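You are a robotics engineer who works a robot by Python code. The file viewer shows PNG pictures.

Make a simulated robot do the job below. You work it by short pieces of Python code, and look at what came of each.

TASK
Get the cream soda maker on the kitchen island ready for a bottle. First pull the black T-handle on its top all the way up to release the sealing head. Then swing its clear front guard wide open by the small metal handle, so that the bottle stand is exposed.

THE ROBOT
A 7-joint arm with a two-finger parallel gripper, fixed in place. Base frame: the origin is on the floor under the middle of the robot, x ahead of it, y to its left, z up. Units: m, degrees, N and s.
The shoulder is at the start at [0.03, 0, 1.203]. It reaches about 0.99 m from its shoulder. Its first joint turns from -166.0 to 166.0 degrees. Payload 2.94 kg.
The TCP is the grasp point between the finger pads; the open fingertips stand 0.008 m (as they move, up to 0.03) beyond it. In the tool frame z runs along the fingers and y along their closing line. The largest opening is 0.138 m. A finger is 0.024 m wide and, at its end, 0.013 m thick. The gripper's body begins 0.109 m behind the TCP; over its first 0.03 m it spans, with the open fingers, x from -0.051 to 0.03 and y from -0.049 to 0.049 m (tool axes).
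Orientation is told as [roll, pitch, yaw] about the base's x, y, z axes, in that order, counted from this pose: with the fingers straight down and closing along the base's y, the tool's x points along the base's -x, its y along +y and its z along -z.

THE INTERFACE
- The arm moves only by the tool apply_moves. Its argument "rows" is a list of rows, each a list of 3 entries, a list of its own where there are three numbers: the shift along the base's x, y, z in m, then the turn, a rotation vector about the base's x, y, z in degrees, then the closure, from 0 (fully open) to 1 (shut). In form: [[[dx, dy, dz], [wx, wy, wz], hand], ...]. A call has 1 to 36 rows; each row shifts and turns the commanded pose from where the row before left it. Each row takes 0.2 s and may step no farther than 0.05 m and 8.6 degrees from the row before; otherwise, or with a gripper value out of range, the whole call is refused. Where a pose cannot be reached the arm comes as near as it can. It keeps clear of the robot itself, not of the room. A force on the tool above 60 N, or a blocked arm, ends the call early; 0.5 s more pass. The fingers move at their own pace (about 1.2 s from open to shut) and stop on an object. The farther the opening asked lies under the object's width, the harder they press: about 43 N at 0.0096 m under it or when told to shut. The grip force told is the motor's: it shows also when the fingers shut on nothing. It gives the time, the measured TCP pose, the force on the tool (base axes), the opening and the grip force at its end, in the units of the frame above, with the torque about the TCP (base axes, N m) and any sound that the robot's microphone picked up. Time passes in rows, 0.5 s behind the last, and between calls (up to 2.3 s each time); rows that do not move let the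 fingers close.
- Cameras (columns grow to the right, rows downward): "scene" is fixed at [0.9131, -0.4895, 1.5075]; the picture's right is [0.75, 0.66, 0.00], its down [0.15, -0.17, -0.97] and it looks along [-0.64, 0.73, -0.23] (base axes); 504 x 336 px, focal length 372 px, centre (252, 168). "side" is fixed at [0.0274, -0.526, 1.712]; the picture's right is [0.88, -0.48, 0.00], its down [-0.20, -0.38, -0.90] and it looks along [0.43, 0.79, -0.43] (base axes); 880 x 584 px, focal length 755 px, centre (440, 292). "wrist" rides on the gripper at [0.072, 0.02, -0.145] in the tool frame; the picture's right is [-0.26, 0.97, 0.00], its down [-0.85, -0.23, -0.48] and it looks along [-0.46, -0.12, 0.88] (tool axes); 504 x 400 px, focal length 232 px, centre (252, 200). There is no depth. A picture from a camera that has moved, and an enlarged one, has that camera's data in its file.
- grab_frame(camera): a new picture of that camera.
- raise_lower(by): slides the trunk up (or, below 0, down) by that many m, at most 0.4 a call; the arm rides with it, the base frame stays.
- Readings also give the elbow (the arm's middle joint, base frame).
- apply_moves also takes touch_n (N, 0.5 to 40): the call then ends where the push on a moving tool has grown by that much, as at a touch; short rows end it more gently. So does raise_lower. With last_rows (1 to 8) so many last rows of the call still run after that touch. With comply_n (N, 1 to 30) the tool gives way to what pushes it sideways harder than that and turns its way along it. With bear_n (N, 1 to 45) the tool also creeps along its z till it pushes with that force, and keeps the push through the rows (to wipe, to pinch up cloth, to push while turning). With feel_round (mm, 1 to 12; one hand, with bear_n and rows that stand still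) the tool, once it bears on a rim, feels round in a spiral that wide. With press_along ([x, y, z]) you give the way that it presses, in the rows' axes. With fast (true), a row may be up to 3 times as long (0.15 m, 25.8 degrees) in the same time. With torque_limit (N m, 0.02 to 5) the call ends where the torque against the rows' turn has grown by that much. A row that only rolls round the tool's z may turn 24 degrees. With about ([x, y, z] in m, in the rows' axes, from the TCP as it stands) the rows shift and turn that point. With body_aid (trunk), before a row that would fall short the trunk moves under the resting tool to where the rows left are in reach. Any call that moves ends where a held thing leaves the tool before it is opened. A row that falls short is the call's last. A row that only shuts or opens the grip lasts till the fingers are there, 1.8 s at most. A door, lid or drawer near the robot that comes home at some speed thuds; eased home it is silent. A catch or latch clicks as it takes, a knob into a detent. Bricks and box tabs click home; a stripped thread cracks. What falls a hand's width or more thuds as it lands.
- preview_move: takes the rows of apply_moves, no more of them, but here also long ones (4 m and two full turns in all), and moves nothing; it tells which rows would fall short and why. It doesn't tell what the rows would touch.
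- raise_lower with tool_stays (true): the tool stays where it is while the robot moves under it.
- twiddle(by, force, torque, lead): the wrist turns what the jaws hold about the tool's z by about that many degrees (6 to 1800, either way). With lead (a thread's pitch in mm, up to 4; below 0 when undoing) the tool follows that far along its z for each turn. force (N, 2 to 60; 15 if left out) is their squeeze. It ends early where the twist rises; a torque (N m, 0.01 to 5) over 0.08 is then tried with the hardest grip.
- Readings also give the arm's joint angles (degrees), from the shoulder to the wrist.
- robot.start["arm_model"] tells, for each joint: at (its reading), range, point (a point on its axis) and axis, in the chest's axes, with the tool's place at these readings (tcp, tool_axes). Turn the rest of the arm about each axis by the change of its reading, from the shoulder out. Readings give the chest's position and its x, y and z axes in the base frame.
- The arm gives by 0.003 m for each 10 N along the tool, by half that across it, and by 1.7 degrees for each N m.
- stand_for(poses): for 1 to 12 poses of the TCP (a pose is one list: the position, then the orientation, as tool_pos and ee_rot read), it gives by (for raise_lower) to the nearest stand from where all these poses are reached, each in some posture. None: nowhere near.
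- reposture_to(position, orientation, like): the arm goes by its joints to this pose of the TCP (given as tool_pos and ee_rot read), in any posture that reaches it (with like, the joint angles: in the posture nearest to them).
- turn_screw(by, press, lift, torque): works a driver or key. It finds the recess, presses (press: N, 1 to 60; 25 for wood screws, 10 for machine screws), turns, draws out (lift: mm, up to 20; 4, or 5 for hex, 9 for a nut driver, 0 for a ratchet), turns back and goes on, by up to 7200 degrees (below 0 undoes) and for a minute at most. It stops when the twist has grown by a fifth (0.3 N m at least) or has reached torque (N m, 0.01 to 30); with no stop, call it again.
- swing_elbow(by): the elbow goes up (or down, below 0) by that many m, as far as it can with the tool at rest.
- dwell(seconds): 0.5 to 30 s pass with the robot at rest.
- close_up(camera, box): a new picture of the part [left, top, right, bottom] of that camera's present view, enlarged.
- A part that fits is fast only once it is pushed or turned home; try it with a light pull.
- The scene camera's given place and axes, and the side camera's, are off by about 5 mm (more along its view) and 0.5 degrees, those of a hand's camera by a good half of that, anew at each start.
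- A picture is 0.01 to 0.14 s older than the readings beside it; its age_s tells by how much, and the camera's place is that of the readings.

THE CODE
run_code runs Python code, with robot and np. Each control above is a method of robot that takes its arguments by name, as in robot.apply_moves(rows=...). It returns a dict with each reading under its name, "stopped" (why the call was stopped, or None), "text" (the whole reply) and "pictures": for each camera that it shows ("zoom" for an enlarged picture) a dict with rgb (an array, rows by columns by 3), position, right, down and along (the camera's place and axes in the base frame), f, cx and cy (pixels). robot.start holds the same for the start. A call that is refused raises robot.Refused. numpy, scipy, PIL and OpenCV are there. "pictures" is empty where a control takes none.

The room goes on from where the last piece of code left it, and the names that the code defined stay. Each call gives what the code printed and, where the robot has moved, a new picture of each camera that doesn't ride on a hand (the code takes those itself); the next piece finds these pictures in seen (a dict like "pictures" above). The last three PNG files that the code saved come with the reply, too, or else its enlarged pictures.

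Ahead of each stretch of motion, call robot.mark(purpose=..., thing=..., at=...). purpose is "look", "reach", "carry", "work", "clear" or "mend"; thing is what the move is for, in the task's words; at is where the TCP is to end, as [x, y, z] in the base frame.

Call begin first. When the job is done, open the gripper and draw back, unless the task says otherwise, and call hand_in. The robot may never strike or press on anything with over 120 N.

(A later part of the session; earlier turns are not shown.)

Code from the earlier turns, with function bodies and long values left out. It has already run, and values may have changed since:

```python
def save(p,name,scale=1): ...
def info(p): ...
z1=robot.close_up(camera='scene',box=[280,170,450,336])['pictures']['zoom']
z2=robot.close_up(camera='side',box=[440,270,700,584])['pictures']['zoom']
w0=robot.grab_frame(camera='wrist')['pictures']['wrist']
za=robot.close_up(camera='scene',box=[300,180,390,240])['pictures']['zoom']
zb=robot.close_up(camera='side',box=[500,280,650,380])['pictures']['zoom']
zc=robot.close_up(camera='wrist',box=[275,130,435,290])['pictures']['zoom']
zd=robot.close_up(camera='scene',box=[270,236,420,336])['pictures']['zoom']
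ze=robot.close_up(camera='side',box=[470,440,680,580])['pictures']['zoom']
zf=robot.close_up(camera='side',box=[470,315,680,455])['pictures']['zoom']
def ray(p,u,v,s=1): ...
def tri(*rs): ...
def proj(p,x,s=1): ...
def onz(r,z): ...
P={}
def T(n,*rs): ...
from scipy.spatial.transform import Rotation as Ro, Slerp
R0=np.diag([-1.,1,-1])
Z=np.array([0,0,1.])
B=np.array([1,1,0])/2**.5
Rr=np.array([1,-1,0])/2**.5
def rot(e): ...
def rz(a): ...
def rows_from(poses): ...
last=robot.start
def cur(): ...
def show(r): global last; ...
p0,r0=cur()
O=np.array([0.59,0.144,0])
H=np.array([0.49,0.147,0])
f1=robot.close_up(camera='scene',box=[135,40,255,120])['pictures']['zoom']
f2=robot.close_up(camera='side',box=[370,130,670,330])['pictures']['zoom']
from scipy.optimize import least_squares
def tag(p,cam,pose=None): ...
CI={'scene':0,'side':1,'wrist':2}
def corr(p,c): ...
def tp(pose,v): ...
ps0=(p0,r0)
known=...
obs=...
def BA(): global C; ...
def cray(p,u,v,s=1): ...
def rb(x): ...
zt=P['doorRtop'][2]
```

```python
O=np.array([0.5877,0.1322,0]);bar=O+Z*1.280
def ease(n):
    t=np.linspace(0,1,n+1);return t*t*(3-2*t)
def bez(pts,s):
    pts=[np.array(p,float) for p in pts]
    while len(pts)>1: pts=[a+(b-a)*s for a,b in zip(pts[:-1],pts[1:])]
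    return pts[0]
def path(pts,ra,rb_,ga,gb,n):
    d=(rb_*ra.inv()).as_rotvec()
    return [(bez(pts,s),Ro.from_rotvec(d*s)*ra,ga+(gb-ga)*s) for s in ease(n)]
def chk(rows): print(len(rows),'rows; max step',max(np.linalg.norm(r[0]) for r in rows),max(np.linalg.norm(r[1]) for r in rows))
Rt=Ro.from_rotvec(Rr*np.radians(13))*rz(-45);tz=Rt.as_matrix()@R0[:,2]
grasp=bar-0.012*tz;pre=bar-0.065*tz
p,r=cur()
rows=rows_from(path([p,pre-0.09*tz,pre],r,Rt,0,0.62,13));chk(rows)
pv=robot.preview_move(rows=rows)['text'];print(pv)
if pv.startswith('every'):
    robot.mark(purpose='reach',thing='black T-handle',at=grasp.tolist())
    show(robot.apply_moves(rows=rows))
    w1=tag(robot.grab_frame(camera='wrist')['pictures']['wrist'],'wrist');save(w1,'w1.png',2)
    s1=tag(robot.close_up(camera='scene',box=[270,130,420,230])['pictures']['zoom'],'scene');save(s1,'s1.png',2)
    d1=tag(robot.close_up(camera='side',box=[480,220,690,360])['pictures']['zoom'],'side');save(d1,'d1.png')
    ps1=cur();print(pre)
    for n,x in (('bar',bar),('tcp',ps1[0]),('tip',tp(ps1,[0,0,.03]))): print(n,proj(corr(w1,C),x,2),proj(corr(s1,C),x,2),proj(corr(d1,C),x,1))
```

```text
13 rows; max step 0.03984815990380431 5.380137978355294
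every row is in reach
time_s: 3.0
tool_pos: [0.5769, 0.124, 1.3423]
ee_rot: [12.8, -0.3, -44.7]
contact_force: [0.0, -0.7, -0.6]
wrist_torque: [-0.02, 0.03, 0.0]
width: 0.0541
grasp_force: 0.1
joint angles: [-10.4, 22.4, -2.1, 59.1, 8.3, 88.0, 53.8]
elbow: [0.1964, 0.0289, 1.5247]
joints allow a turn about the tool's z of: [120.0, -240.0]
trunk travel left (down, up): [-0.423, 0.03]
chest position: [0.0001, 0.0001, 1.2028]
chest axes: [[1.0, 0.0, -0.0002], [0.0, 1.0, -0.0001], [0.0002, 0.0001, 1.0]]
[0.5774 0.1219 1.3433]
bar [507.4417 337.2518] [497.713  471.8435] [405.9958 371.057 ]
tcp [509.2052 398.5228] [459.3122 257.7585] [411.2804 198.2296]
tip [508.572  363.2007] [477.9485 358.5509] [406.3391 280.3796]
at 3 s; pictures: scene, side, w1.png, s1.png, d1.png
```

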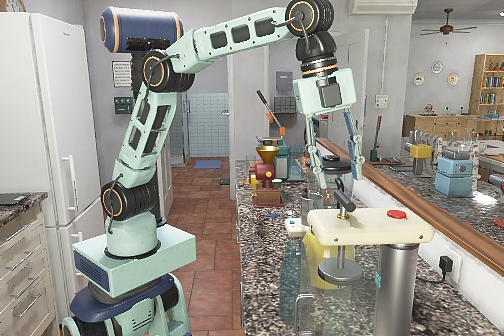

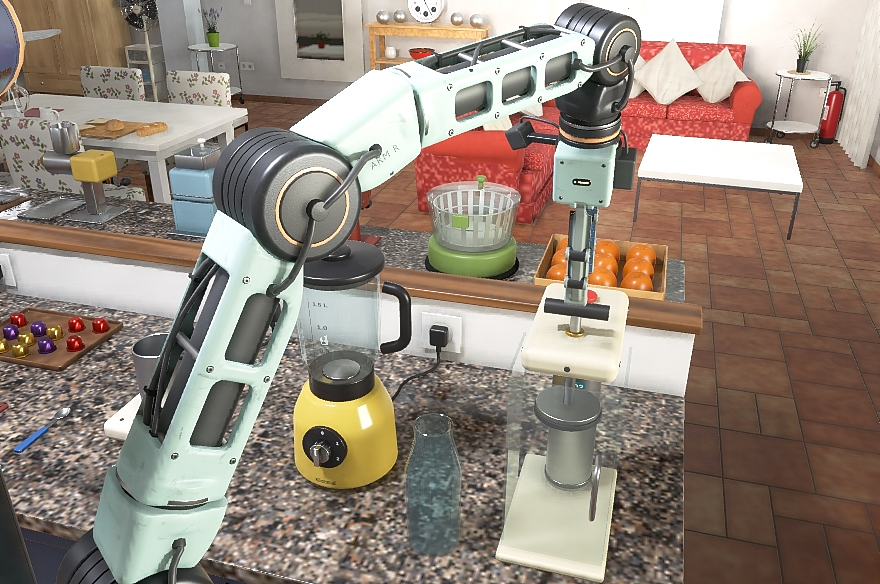

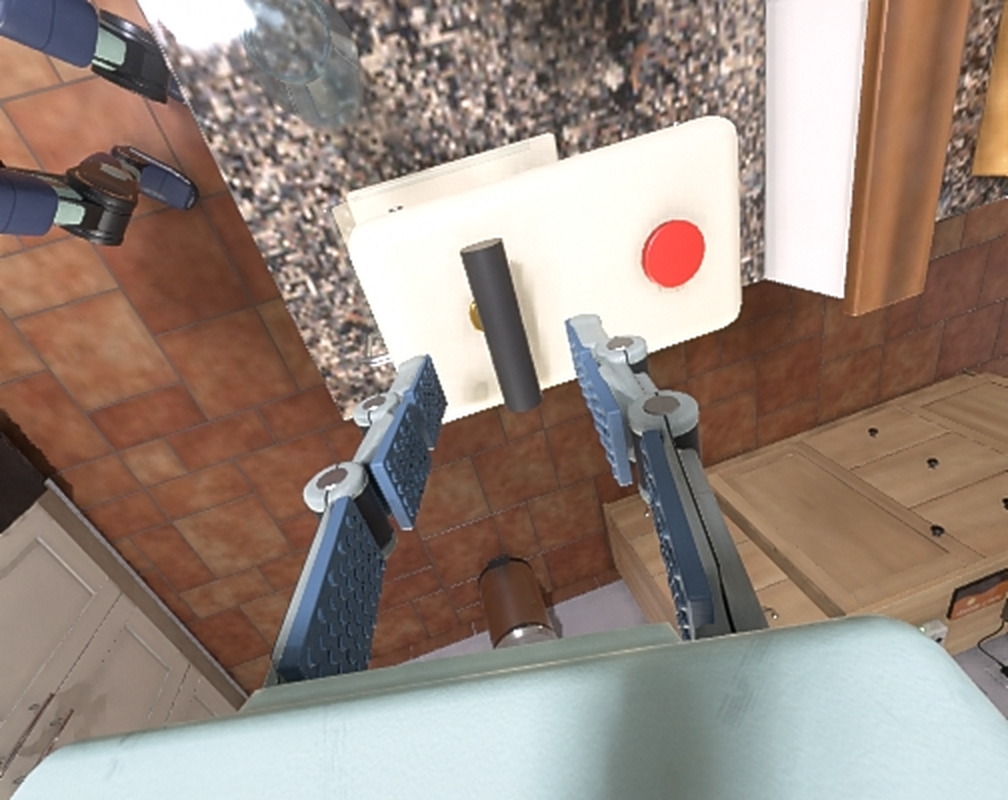

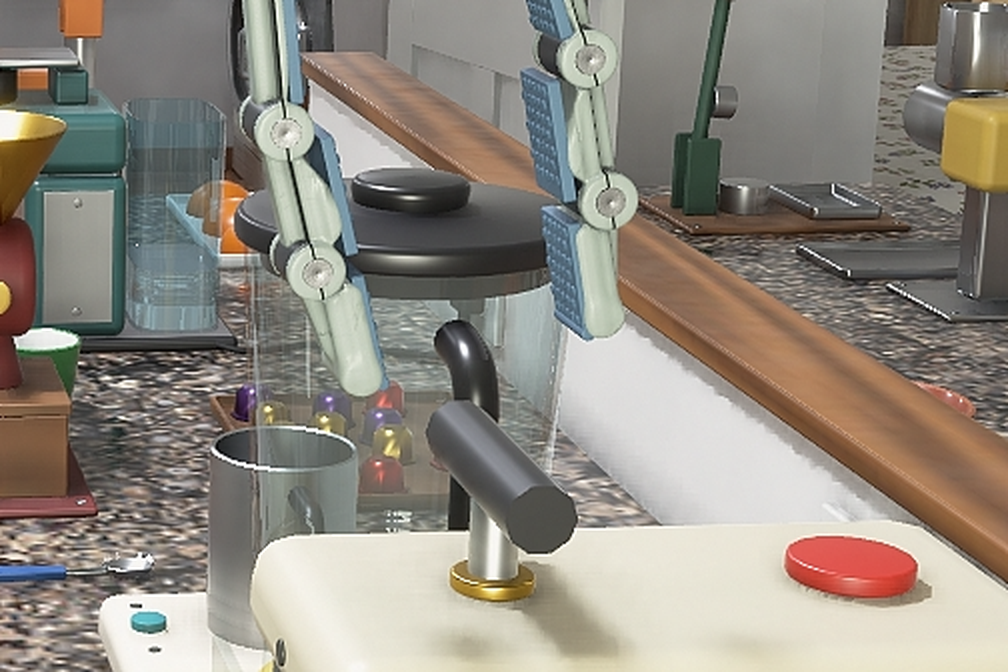

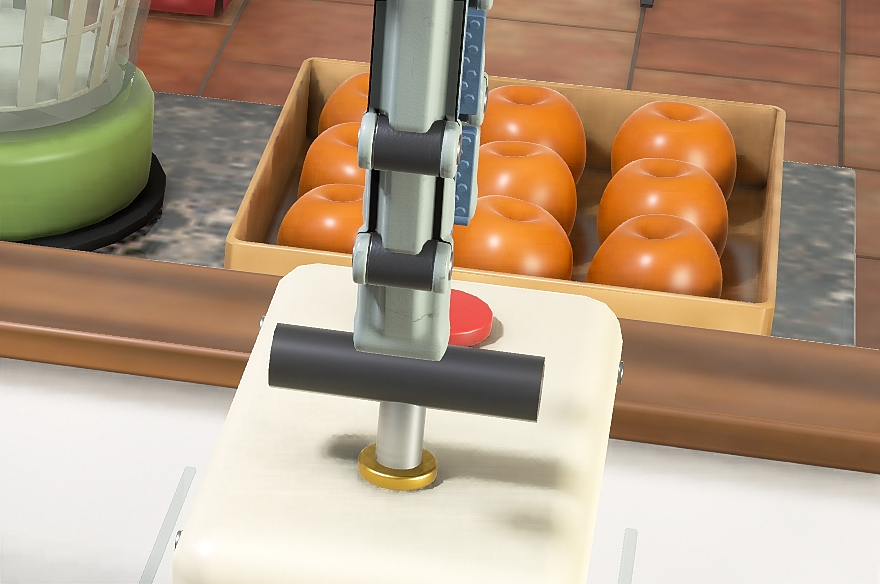

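```python
grasp=bar-0.013*tz-0.0005*B
p,r=cur()
rows=rows_from(path([p,grasp],r,Rt,0.62,0.72,6))+[[[0,0,0],[0,0,0],0.95]];chk(rows)
robot.mark(purpose='reach',thing='black T-handle',at=grasp.tolist())
show(robot.apply_moves(rows=rows));print(grasp)
w2=tag(robot.grab_frame(camera='wrist')['pictures']['wrist'],'wrist');save(w2,'w1.png',2)
s2=tag(robot.close_up(camera='scene',box=[250,160,460,300])['pictures']['zoom'],'scene');save(s2,'s1.png',2)
```

```text
7 rows; max step 0.012197378273197971 0.11283666504735917
time_s: 5.2
tool_pos: [0.5861, 0.1299, 1.2943]
ee_rot: [13.0, 0.3, -45.2]
contact_force: [3.1, 1.6, 1.1]
wrist_torque: [-0.15, 0.1, 0.13]
width: 0.02
grasp_force: 42.9
joint angles: [-10.7, 22.7, -1.9, 66.9, 8.7, 80.0, 53.5]
elbow: [0.1982, 0.0338, 1.5204]
joints allow a turn about the tool's z of: [130.0, -240.0]
trunk travel left (down, up): [-0.423, 0.03]
chest position: [0.0003, 0.0003, 1.2028]
chest axes: [[1.0, 0.0, -0.0005], [0.0, 1.0, -0.0004], [0.0005, 0.0004, 1.0]]
[0.5853 0.1298 1.2927]
at 5 s; pictures: scene, side, w1.png, s1.png
```

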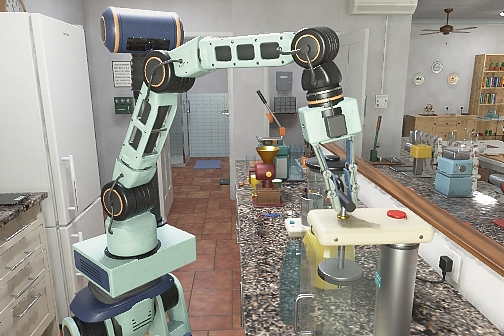

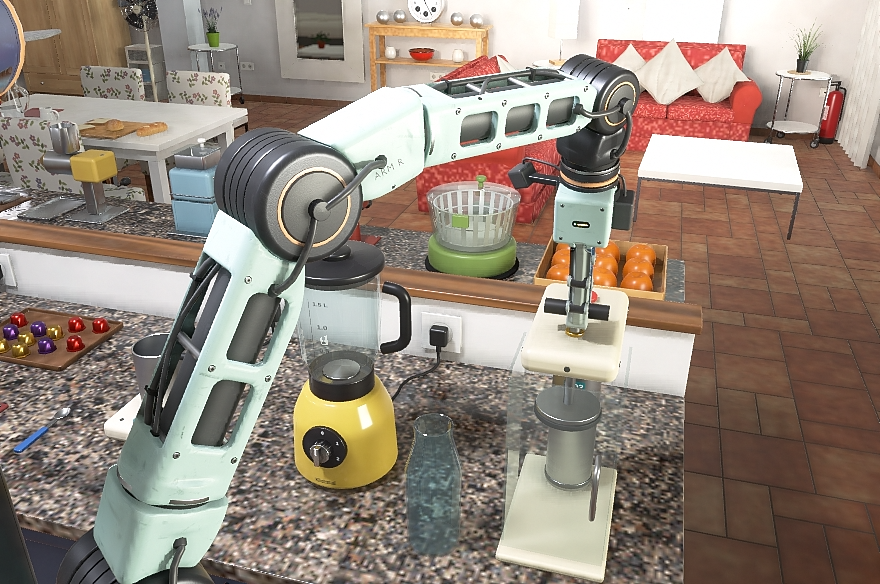

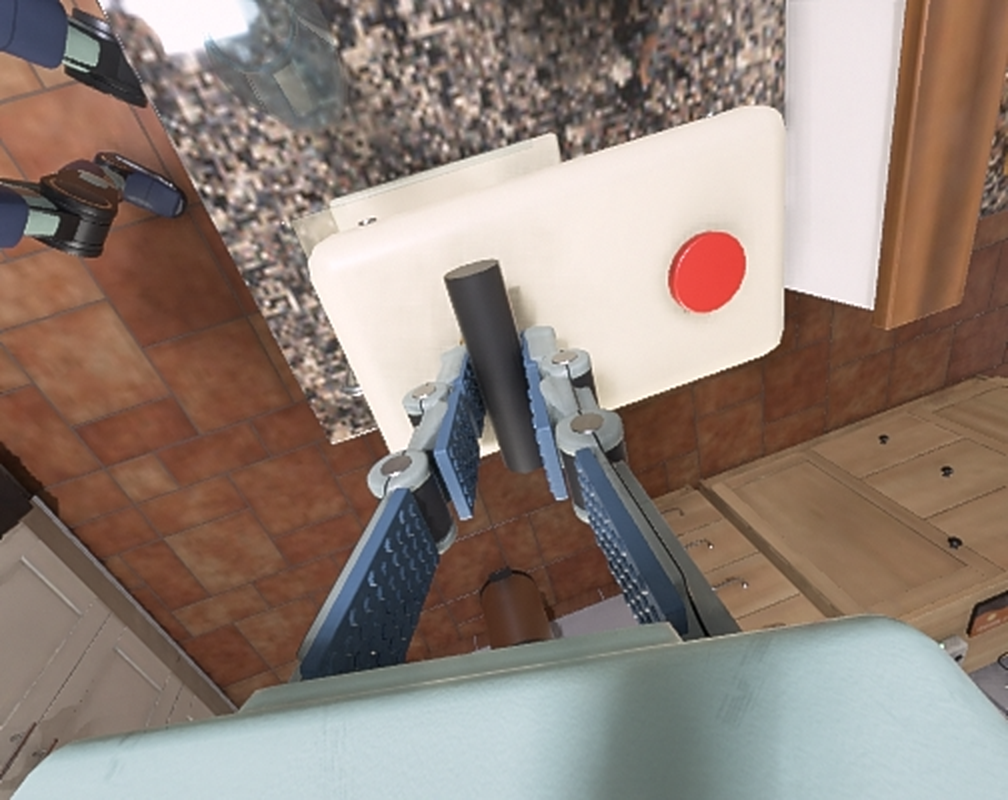

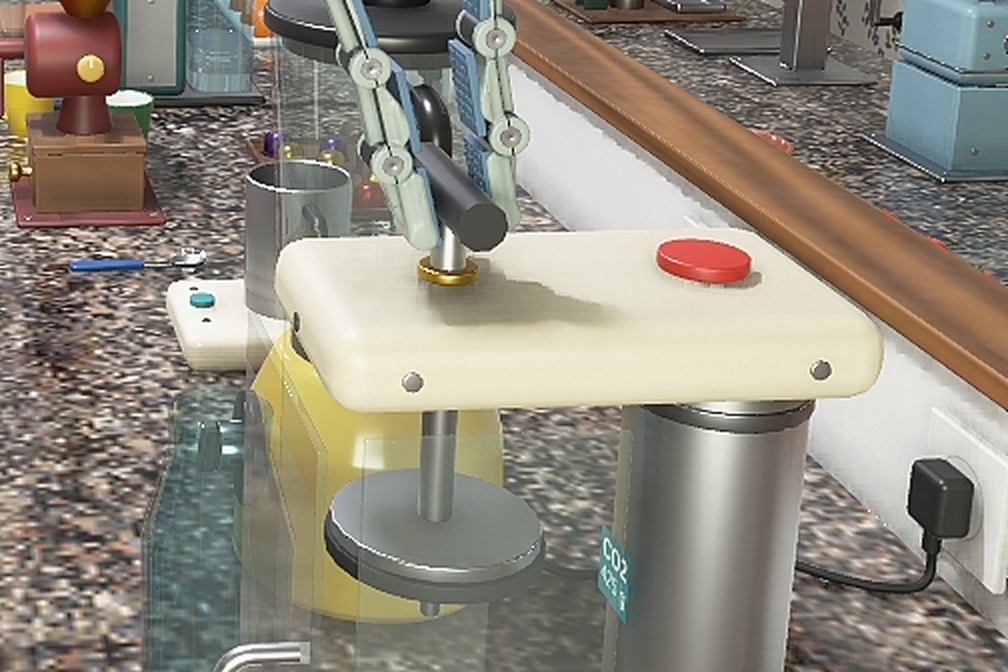

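```python
pg,_=cur()
robot.mark(purpose='work',thing='black T-handle',at=(pg+Z*0.07).tolist())
rows=[[[0,0,0.003],[0,0,0],0.95] for _ in range(26)]
show(robot.apply_moves(rows=rows,touch_n=12))
print('rise',cur()[0]-pg)
s3=tag(robot.close_up(camera='scene',box=[250,160,460,300])['pictures']['zoom'],'scene');save(s3,'s1.png',2)
d3=tag(robot.close_up(camera='side',box=[440,270,700,584])['pictures']['zoom'],'side');save(d3,'d1.png')
```

```text
time_s: 10.4
tool_pos: [0.5865, 0.1307, 1.3542]
ee_rot: [12.3, 0.3, -45.0]
contact_force: [3.6, 1.7, -4.2]
wrist_torque: [-0.25, 0.22, 0.02]
width: 0.0196
grasp_force: 42.5
joint angles: [-10.7, 25.9, -2.0, 51.8, 8.4, 92.4, 55.1]
elbow: [0.2143, 0.0333, 1.5132]
joints allow a turn about the tool's z of: [120.0, -240.0]
trunk travel left (down, up): [-0.423, 0.031]
chest position: [0.0014, 0.0006, 1.2029]
chest axes: [[1.0, 0.0, -0.0009], [0.0, 1.0, -0.0007], [0.0009, 0.0007, 1.0]]
stopped in row 23: the force on the tool changed by as much as was asked; the commanded pose now lies on the row's line, as far along as the tool got
rise [0.0004 0.0008 0.0599]
at 10 s; pictures: scene, side, s1.png, d1.png
```

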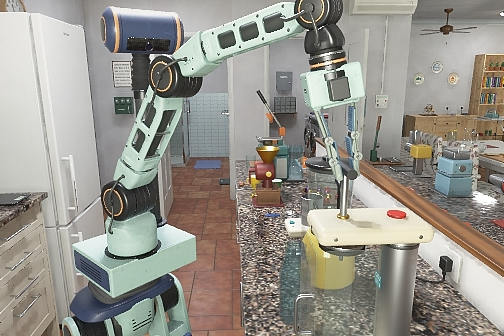

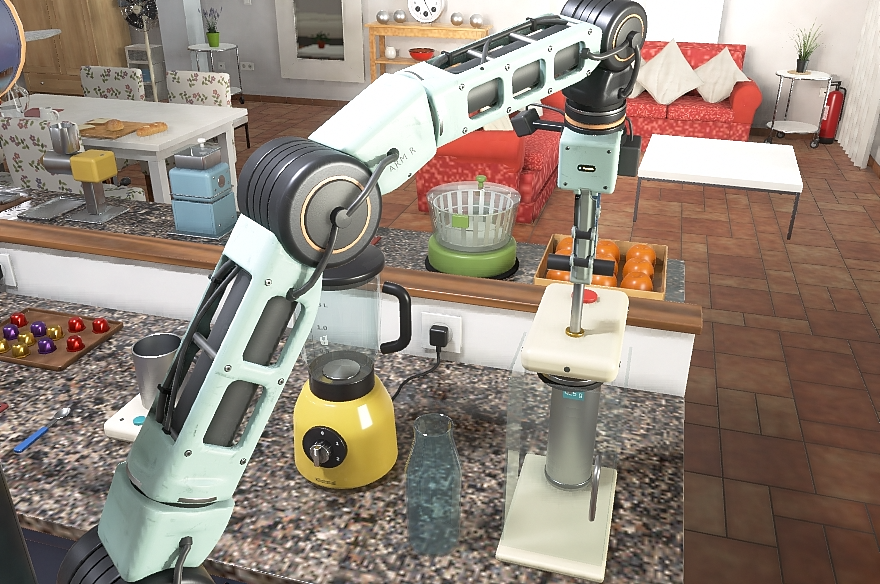

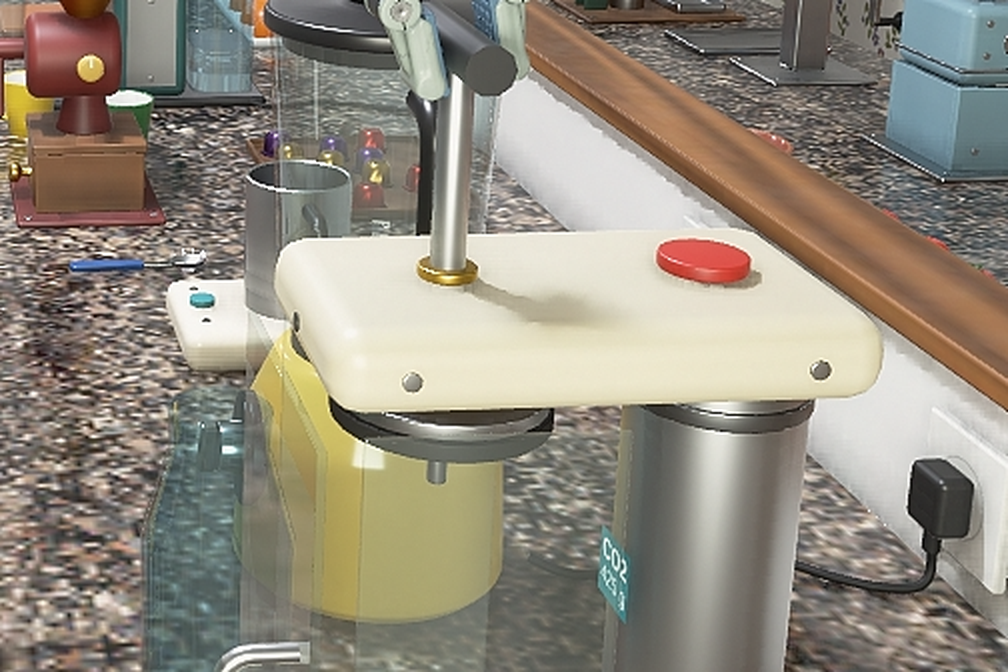

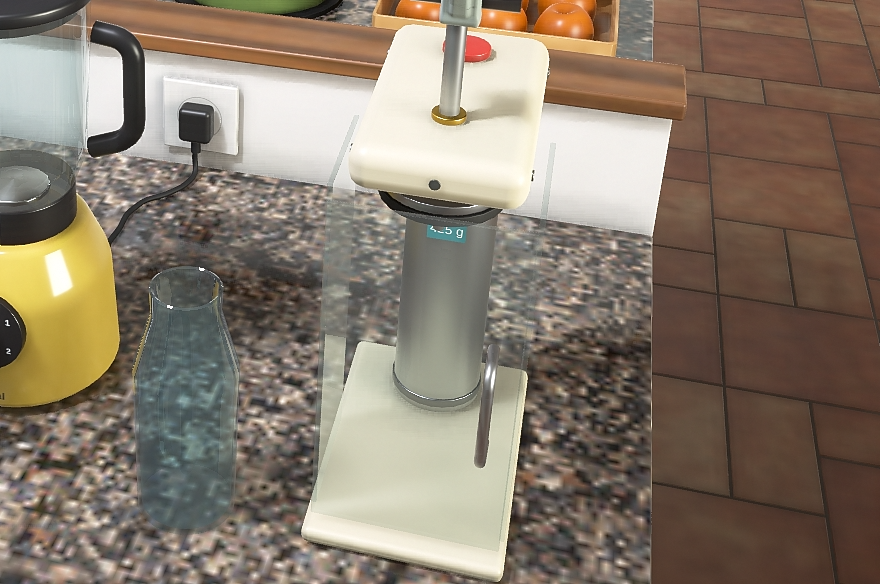

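```python
s4=tag(robot.close_up(camera='scene',box=[300,150,390,210])['pictures']['zoom'],'scene');save(s4,'s1.png',2)
s5=tag(robot.close_up(camera='scene',box=[290,215,380,275])['pictures']['zoom'],'scene');save(s5,'s2.png',2)
for h in (0,.055,.06,.065,.07): print(h,proj(corr(s4,C),P['barR']+Z*h,2),proj(corr(za,C),P['barR']+Z*h,2))
# underside of the head along the right side face
for uv in ((560,57),(700,53)):
    o,d=cray(zd,*uv,2);t=(0.057-(o-O)@Rr)/(d@Rr);print('head underside',rb(o+t*d))
for n in ('htopbend','hbotbend','doorRtop'): print(n,rb(P[n]))
for n,uv in (('barmid',(175,530)),('topleg',(250,404)),('root',(288,403)),('root2',(300,403)),('botleg',(240,653)),('barl',(161,530)),('barr',(189,530))):
    o,d=cray(zd,*uv,2);t=(0.0495-(o-O)@Rr)/(d@Rr);print(n,rb(o+t*d))
print('doorL',rb(onz(cray(zf,247,394,1.5),P['doorRtop'][2])))
bt=tri(cray(z2,186,287),cray(zd,175,55,2));print('bottle',bt,rb(bt[0]))
am=robot.start['arm_model']
def fk(q):
    M=np.eye(4);pts=[]
    for a,a0,pt,ax in zip(q,am['at'],am['point'],am['axis']):
        pts.append((M@np.r_[pt,1])[:3]+Z*1.2028)
        Rm=Ro.from_rotvec(np.array(ax)*np.radians(a-a0)).as_matrix();N=np.eye(4);N[:3,:3]=Rm;N[:3,3]=pt-Rm@np.array(pt);M=M@N
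    return (M@np.r_[am['tcp'],1])[:3]+Z*1.2028,Ro.from_matrix(M[:3,:3]),pts
def ik(p,r,q):
    def f(x):
        a,b,_=fk(x);return np.r_[(a-p)*1000,(b*r.inv()).as_rotvec()*300,(x-q)*.02]
    lo,hi=np.array(am['range']).T
    s=least_squares(f,np.clip(q,lo+.01,hi-.01),bounds=(lo,hi));return s.x,np.linalg.norm(s.fun[:6])
H=O-0.070*Rr-0.064*B;hb=O+0.0495*Rr-0.098*B+Z*1.085
for tilt in (30,35,40):
    Rd=rz(45)*rot([0,-tilt,0]);dz=Rd.as_matrix()@R0[:,2];g=hb-0.017*dz
    p,r=cur();q=np.array(last['joint angles'])
    ps=[(p,r,.7)]+path([p-0.04*tz,g-0.06*B+Z*.3,g-0.07*dz],r,Rd,.7,.7,8)+[(g,Rd,.7)]
    for th in range(10,131,10): ps.append((H+rz(-th).apply(g-H),rz(-th)*Rd,.7))
    print(tilt,robot.preview_move(rows=rows_from(ps))['text'])
    if tilt==30:
        for pp,rr,_ in ps:
            q,e=ik(pp,rr,q);print(pp,q.round(0),round(e,1),fk(q)[2][3].round(2),fk(q)[2][5].round(2))
```

```text
0 [568.687  641.1452] [568.687  305.1452]
0.055 [587.4143 310.5289] [587.4143 -25.4711]
0.06 [589.1526 279.8401] [589.1526 -56.1599]
0.065 [590.8971 249.0434] [590.8971 -86.9566]
0.07 [592.6476 218.1383] [ 592.6476 -117.8617]
head underside [0.057  0.003  1.2151]
head underside [0.057  0.0412 1.215 ]
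htopbend [ 0.0499 -0.0943  1.1073]
hbotbend [ 0.0491 -0.0938  1.0333]
doorRtop [ 0.0691 -0.0652  1.2044]
barmid [ 0.0495 -0.0967  1.0709]
topleg [ 0.0495 -0.0764  1.1098]
root [ 0.0495 -0.0657  1.1096]
root2 [ 0.0495 -0.0623  1.1095]
botleg [ 0.0495 -0.0771  1.0301]
barl [ 0.0495 -0.1007  1.0711]
barr [ 0.0495 -0.0927  1.0707]
doorL [-0.0706 -0.0637  1.2044]
bottle (array([0.4248, 0.2103, 1.1121]), [0.0004, 0.0004]) [-0.1704 -0.0599  1.1121]
30 every row is in reach
[0.5865 0.1307 1.3542] [-11.  26.  -2.  51.   8.  93.  55.] 0.0 [0.22 0.03 1.51] [0.55 0.09 1.62]
[0.5801 0.1243 1.3932] [-10.  28.  -2.  41.   9. 101.  56.] 0.0 [0.23 0.03 1.5 ] [0.54 0.08 1.66]
[0.5738 0.1122 1.3933] [-9. 25. -2. 46.  8. 98. 51.] 0.0 [0.21 0.03 1.51] [0.53 0.07 1.66]
[0.5589 0.083  1.3892] [-6. 18. -1. 58.  9. 92. 37.] 0.0 [0.17 0.01 1.53] [0.5  0.04 1.65]
[0.5419 0.0489 1.3727] [-1. 11. -1. 71. 11. 83. 17.] 0.0 [0.13 0.   1.55] [0.47 0.   1.63]
[0.5282 0.0201 1.3382] [ 3.  6. -3. 85. 15. 74. -7.] 0.0 [ 0.1  -0.    1.56] [ 0.45 -0.04  1.59]
[0.5208 0.0022 1.2872] [  6.   3.  -4.  96.  20.  64. -32.] 0.0 [ 0.08 -0.01  1.56] [ 0.43 -0.07  1.53]
[ 0.5194 -0.0044  1.2291] [  9.   5.  -4. 106.  27.  56. -56.] 0.0 [ 0.09 -0.01  1.56] [ 0.42 -0.09  1.47]
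[ 0.5213 -0.0041  1.1805] [ 11.   8.  -3. 111.  33.  50. -74.] 0.0 [ 0.11 -0.02  1.55] [ 0.42 -0.1   1.42]
[ 0.5226 -0.0029  1.1603] [ 12.  10.  -2. 112.  36.  48. -82.] 0.0 [ 0.12 -0.02  1.55] [ 0.43 -0.1   1.4 ]
[0.5474 0.0219 1.0997] [ 11.  17.   1. 113.  41.  39. -85.] 0.0 [ 0.17 -0.03  1.54] [ 0.45 -0.07  1.34]
[0.5267 0.0142 1.0997] [  9.  12.  -1. 120.  42.  32. -77.] 0.0 [ 0.14 -0.02  1.55] [ 0.42 -0.06  1.34]
[0.5049 0.0102 1.0997] [  6.   7.  -2. 127.  40.  25. -66.] 0.0 [ 0.11 -0.01  1.56] [ 0.38 -0.05  1.34]
[0.4828 0.01   1.0997] [  3.   3.  -2. 133.  32.  19. -47.] 0.0 [ 0.08 -0.    1.56] [ 0.35 -0.03  1.34]
[0.461  0.0137 1.0997] [  2.  -1.   3. 137.  10.  14. -13.] 0.0 [0.06 0.   1.56] [0.33 0.   1.34]
[0.4402 0.0211 1.0997] [  9.  -4.  15. 140. -18.  15.  28.] 0.0 [0.04 0.01 1.56] [0.3  0.03 1.34]
[0.421  0.032  1.0997] [ 12.  -6.  26. 141. -35.  20.  59.] 0.0 [0.03 0.02 1.56] [0.29 0.07 1.34]
[0.4039 0.0461 1.0997] [ 12.  -6.  33. 141. -41.  29.  80.] 0.0 [0.03 0.02 1.56] [0.28 0.1  1.34]
[0.3896 0.0629 1.0997] [  9.  -3.  38. 139. -43.  38.  97.] 0.0 [0.04 0.02 1.56] [0.28 0.14 1.34]
[0.3784 0.082  1.0997] [  5.   1.  41. 135. -43.  48. 111.] 0.0 [0.07 0.02 1.56] [0.28 0.18 1.34]
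[0.3707 0.1027 1.0997] [  1.   7.  42. 130. -42.  57. 124.] 0.0 [0.1  0.02 1.56] [0.29 0.21 1.34]
[0.3667 0.1245 1.0997] [ -4.  13.  42. 124. -41.  65. 134.] 0.0 [0.13 0.03 1.55] [0.31 0.25 1.34]
[0.3665 0.1466 1.0997] [ -8.  19.  40. 117. -39.  72. 143.] 0.0 [0.17 0.04 1.54] [0.33 0.28 1.34]
[0.3702 0.1684 1.0997] [-11.  24.  38. 109. -36.  78. 151.] 0.0 [0.19 0.05 1.52] [0.36 0.3  1.34]
35 every row is in reach
40 would fall short: row 15, 16, 17, 18, 19, 20, 21, 22, 23 (row 15: joint 4 at its end (1 is at the shoulder); short by 0.016 m and 7.0 degrees; another posture of the arm reaches the last pose; with body_aid the robot looks for a place from which the rows are in reach)
at 10 s; pictures: scene, side, s1.png, s2.png
```

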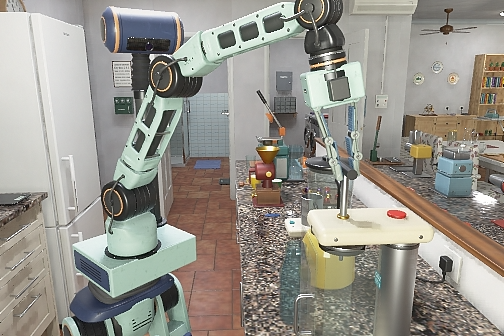

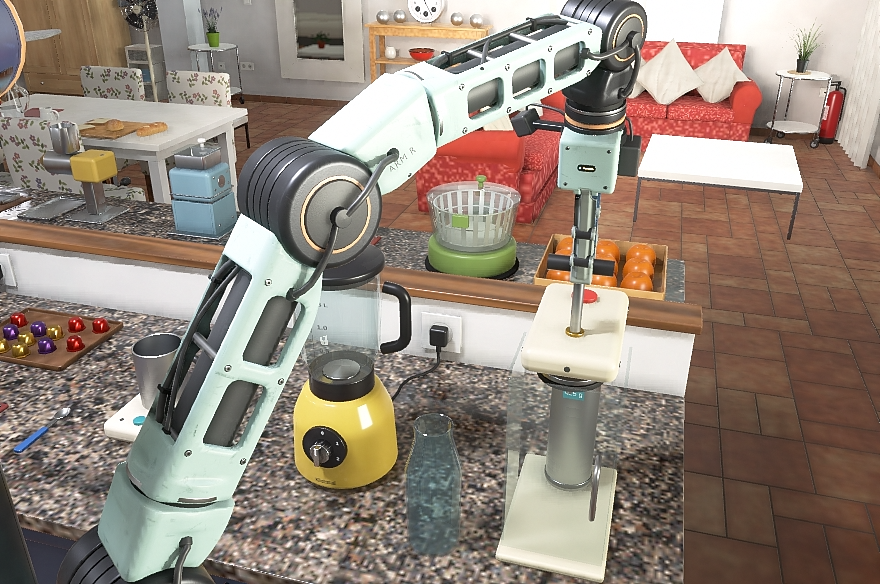

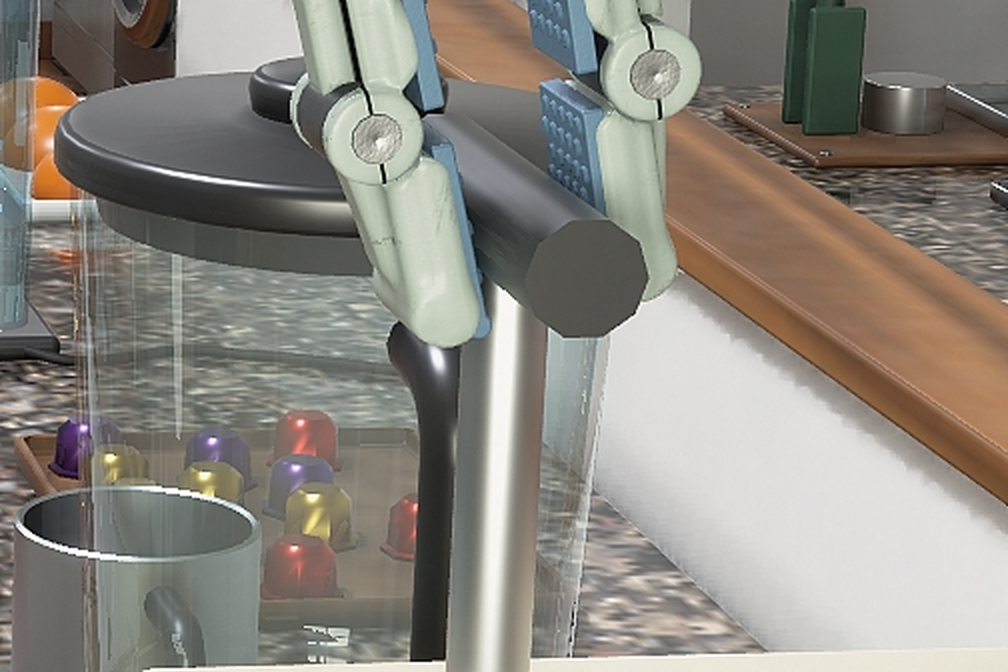

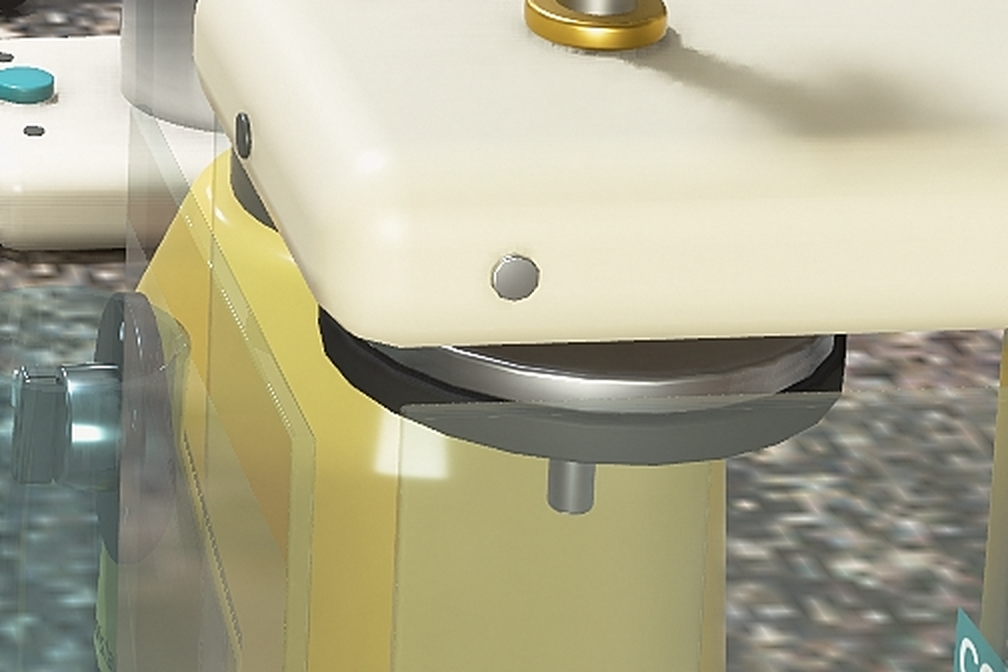

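```python
hb=O+0.0495*Rr-0.0967*B+Z*1.083
Rd=rz(45)*rot([0,-25,0]);dz=Rd.as_matrix()@R0[:,2];g=hb-0.016*dz;pre2=g-0.075*dz
p,r=cur()
pts=[p,p+Z*0.085,p+Z*0.09-0.10*B+0.02*Rr,pre2-0.17*dz,pre2]
n=20;ss=ease(n);d=(Rd*r.inv()).as_rotvec()
def sm(x): x=np.clip(x,0,1);return x*x*(3-2*x)
ps=[(bez(pts,s),Ro.from_rotvec(d*sm((i-2)/(n-2)))*r,.7) for i,s in enumerate(ss)]
def hand_pts(pose,w):
    L=[]
    for s in (1,-1):
        for x in (-.014,0,.014):
            for y in (w/2,w/2+.017):
                for z in np.linspace(-.11,.03,15): L.append([x,s*y,z])
    for x in (-.055,.035):
        for y in (-.05,0,.05):
            for z in (-.109,-.14,-.18): L.append([x,y,z])
    L.append([.09,.02,-.13])
    return np.array([rb(x) for x in pose[0]+np.array(L)@(pose[1].as_matrix()@R0).T])
def dbox(X,lo,hi): return np.linalg.norm(np.maximum(0,np.maximum(np.array(lo)-X,X-np.array(hi))),axis=1).min()
for q in ps:
    X=hand_pts(q,.044)
    print(rb(q[0]),'T',round(dbox(X,[-.04,-.009,1.25],[.04,.009,1.349]),3),'machine',round(dbox(X,[-.073,-.066,.9],[.073,.15,1.247]),3),'handle',round(dbox(X,[.045,-.101,1.026],[.054,-.06,1.114]),3))
rows2=[[[0,0,0],[0,0,0],0.7]]+rows_from(ps);chk(rows2)
print(robot.preview_move(rows=rows2)['text'])
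```

```text
[ 0.0002 -0.0019  1.3542] T 0.008 machine 0.07 handle 0.207
[ 0.0002 -0.0019  1.3566] T 0.008 machine 0.072 handle 0.209
[ 0.0003 -0.0024  1.3633] T 0.008 machine 0.079 handle 0.215
[ 0.0006 -0.004   1.373 ] T 0.01 machine 0.088 handle 0.225
[ 0.0015 -0.008   1.3842] T 0.013 machine 0.099 handle 0.235
[ 0.003  -0.0151  1.3949] T 0.021 machine 0.11 handle 0.245
[ 0.0053 -0.0259  1.4036] T 0.03 machine 0.118 handle 0.253
[ 0.0086 -0.0405  1.4084] T 0.035 machine 0.122 handle 0.257
[ 0.0128 -0.0584  1.408 ] T 0.039 machine 0.124 handle 0.256
[ 0.0177 -0.0784  1.4016] T 0.041 machine 0.122 handle 0.249
[ 0.0231 -0.099   1.3887] T 0.049 machine 0.116 handle 0.236
[ 0.0287 -0.1185  1.3697] T 0.064 machine 0.102 handle 0.22
[ 0.034  -0.1352  1.3454] T 0.083 machine 0.085 handle 0.201
[ 0.0388 -0.1476  1.3171] T 0.098 machine 0.066 handle 0.177
[ 0.0428 -0.1548  1.2866] T 0.108 machine 0.055 handle 0.151
[ 0.0458 -0.1569  1.256 ] T 0.114 machine 0.056 handle 0.124
[ 0.0478 -0.1544  1.2272] T 0.121 machine 0.056 handle 0.096
[ 0.0489 -0.1489  1.2022] T 0.129 machine 0.054 handle 0.072
[ 0.0494 -0.1424  1.1826] T 0.126 machine 0.049 handle 0.053
[ 0.0495 -0.1372  1.1699] T 0.124 machine 0.045 handle 0.04
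[ 0.0495 -0.1352  1.1655] T 0.122 machine 0.044 handle 0.036
21 rows; max step 0.03154052707054051 7.535246281120823
every row is in reach
at 10 s; pictures: scene, side
```

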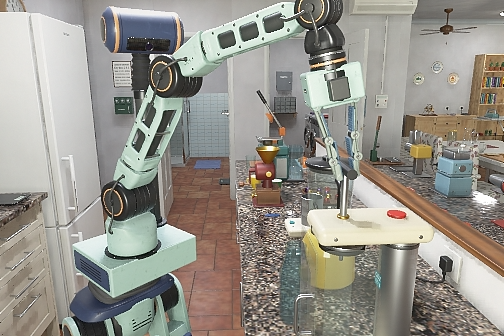

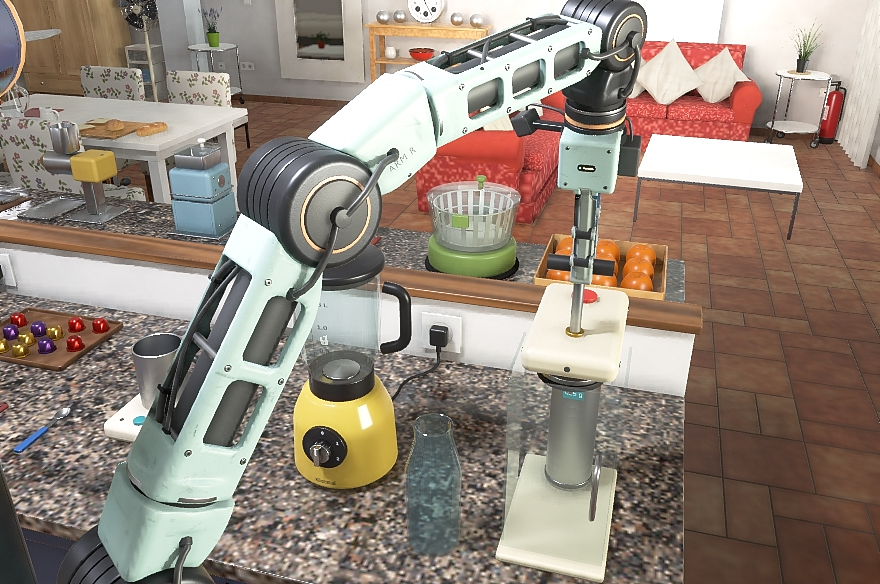

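```python
robot.mark(purpose='clear',thing='black T-handle',at=cur()[0].tolist())
show(robot.apply_moves(rows=rows2[:1]))
s4=tag(robot.close_up(camera='scene',box=[300,150,390,210])['pictures']['zoom'],'scene');save(s4,'s1.png',2)
```

```text
time_s: 11.6
tool_pos: [0.5852, 0.1297, 1.3548]
ee_rot: [12.6, 0.2, -45.0]
contact_force: [-0.1, -0.3, 0.0]
mean force: [0.14, 0.74, -1.44]
wrist_torque: [0.04, -0.02, 0.0]
width: 0.0414
grasp_force: 0.0
joint angles: [-10.7, 25.8, -2.0, 51.9, 8.5, 92.2, 55.0]
elbow: [0.2127, 0.0339, 1.5134]
joints allow a turn about the tool's z of: [120.0, -240.0]
trunk travel left (down, up): [-0.423, 0.03]
chest position: [-0.0004, -0.0001, 1.203]
chest axes: [[1.0, 0.0, 0.0001], [0.0, 1.0, 0.0001], [-0.0001, -0.0001, 1.0]]
at 12 s; pictures: scene, side, s1.png
```

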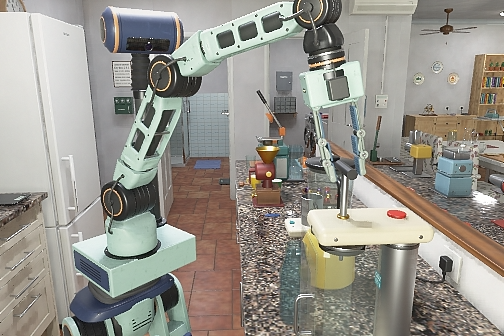

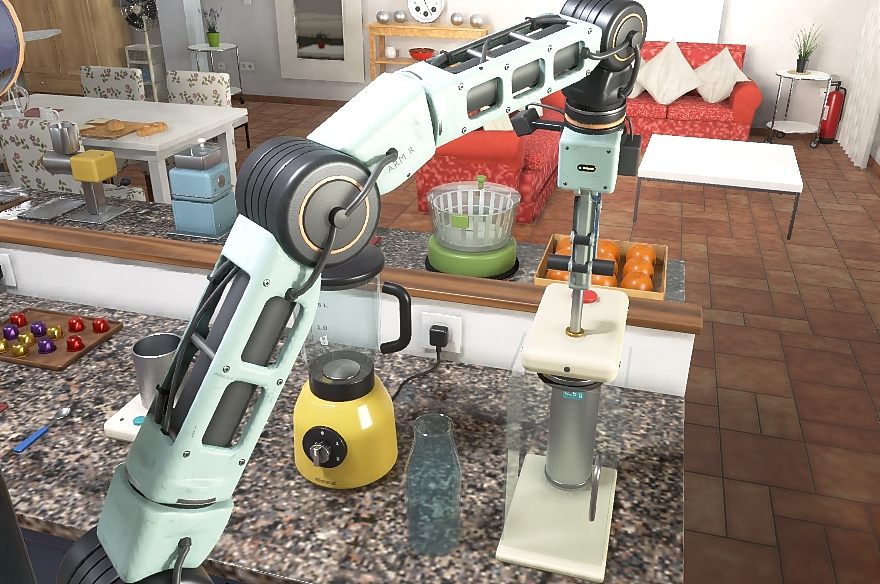

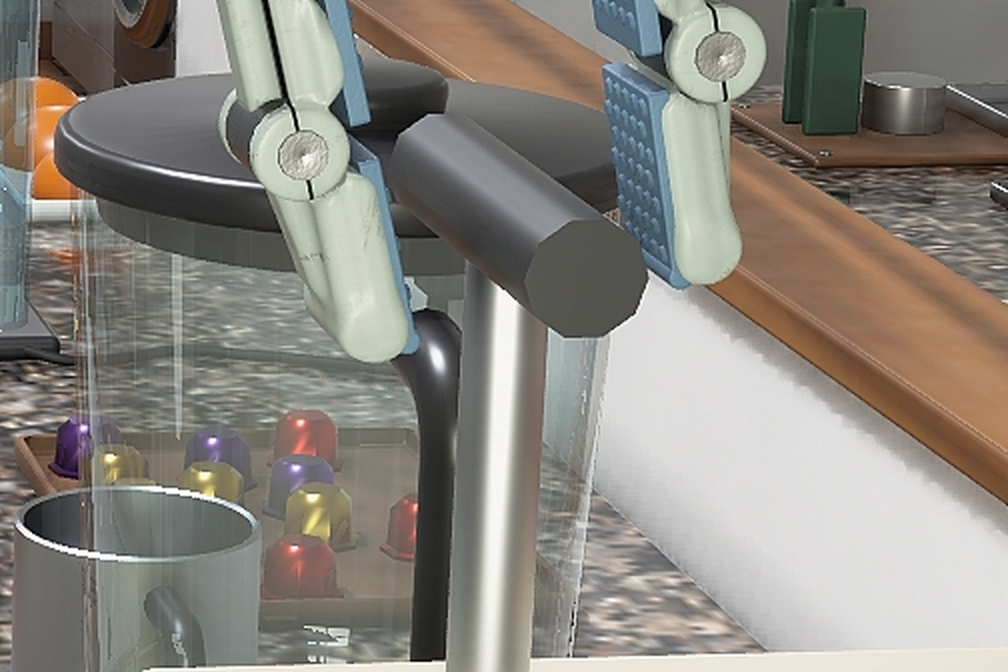

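```python
p,r=cur()
pts=[p,p+Z*0.085-0.008*B,p+Z*0.09-0.10*B+0.02*Rr,pre2-0.17*dz,pre2]
d=(Rd*r.inv()).as_rotvec()
ps=[(bez(pts,s),Ro.from_rotvec(d*sm((i-2)/(n-2)))*r,.7) for i,s in enumerate(ss)]
rows=rows_from(ps);chk(rows)
pv=robot.preview_move(rows=rows)['text'];print(pv)
if pv.startswith('every'):
    robot.mark(purpose='reach',thing="guard's small metal handle",at=g.tolist())
    show(robot.apply_moves(rows=rows));print(pre2,Rd.as_euler('xyz',degrees=True))
    w3=tag(robot.grab_frame(camera='wrist')['pictures']['wrist'],'wrist');save(w3,'w1.png',2)
    w3z=tag(robot.close_up(camera='wrist',box=[176,110,327,230])['pictures']['zoom'],'wrist');save(w3z,'w2.png',2)
    s6=tag(robot.close_up(camera='scene',box=[220,216,400,336])['pictures']['zoom'],'scene');save(s6,'s1.png',2)
    ps3=cur()
    for nm,x in (('hb',hb),('top',P['htopbend']),('bot',P['hbotbend']),('tip',tp(ps3,[0,0,.03])),('Htop',H+Z*1.2044),('Hbot',H+Z*.937),('doorR',P['doorRtop'])): print(nm,proj(corr(w3,C),x,2),proj(corr(w3z,C),x,2),proj(corr(s6,C),x,2))
```

```text
20 rows; max step 0.031509075128521295 7.529929617242245
every row is in reach
time_s: 15.9
tool_pos: [0.5286, 0.0012, 1.1647]
ee_rot: [0.7, -24.8, 44.9]
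contact_force: [0.3, 0.1, 0.4]
wrist_torque: [0.01, 0.02, -0.01]
width: 0.0414
grasp_force: 0.1
joint angles: [11.6, 11.2, 0.5, 107.4, 27.1, 50.7, -71.4]
elbow: [0.1337, -0.0178, 1.5504]
joints allow a turn about the tool's z of: [250.0, -100.0]
trunk travel left (down, up): [-0.423, 0.03]
chest position: [-0.0003, -0.0, 1.203]
chest axes: [[1.0, 0.0, -0.0001], [0.0, 1.0, 0.0], [0.0001, 0.0, 1.0]]
[0.5271 0.0016 1.1655] [  0. -25.  45.]
hb [509.5159 315.7979] [525.7863 319.3264] [426.37   522.1277]
top [516.1068 353.1724] [547.7562 443.9081] [435.2379 458.0988]
bot [500.5985 261.6624] [496.0618 138.8747] [431.5743 649.693 ]
tip [509.9423 363.4685] [527.2078 478.2283] [354.5319 380.6919]
Htop [869.1603 510.8357] [1724.6011  969.4523] [464.4305  47.5467]
Hbot [652.3701 170.5769] [1001.967  -164.7436] [448.6826 660.084 ]
doorR [517.5482 578.9528] [ 552.5607 1196.5093] [543.7266 214.0846]
at 16 s; pictures: scene, side, w1.png, w2.png, s1.png
```

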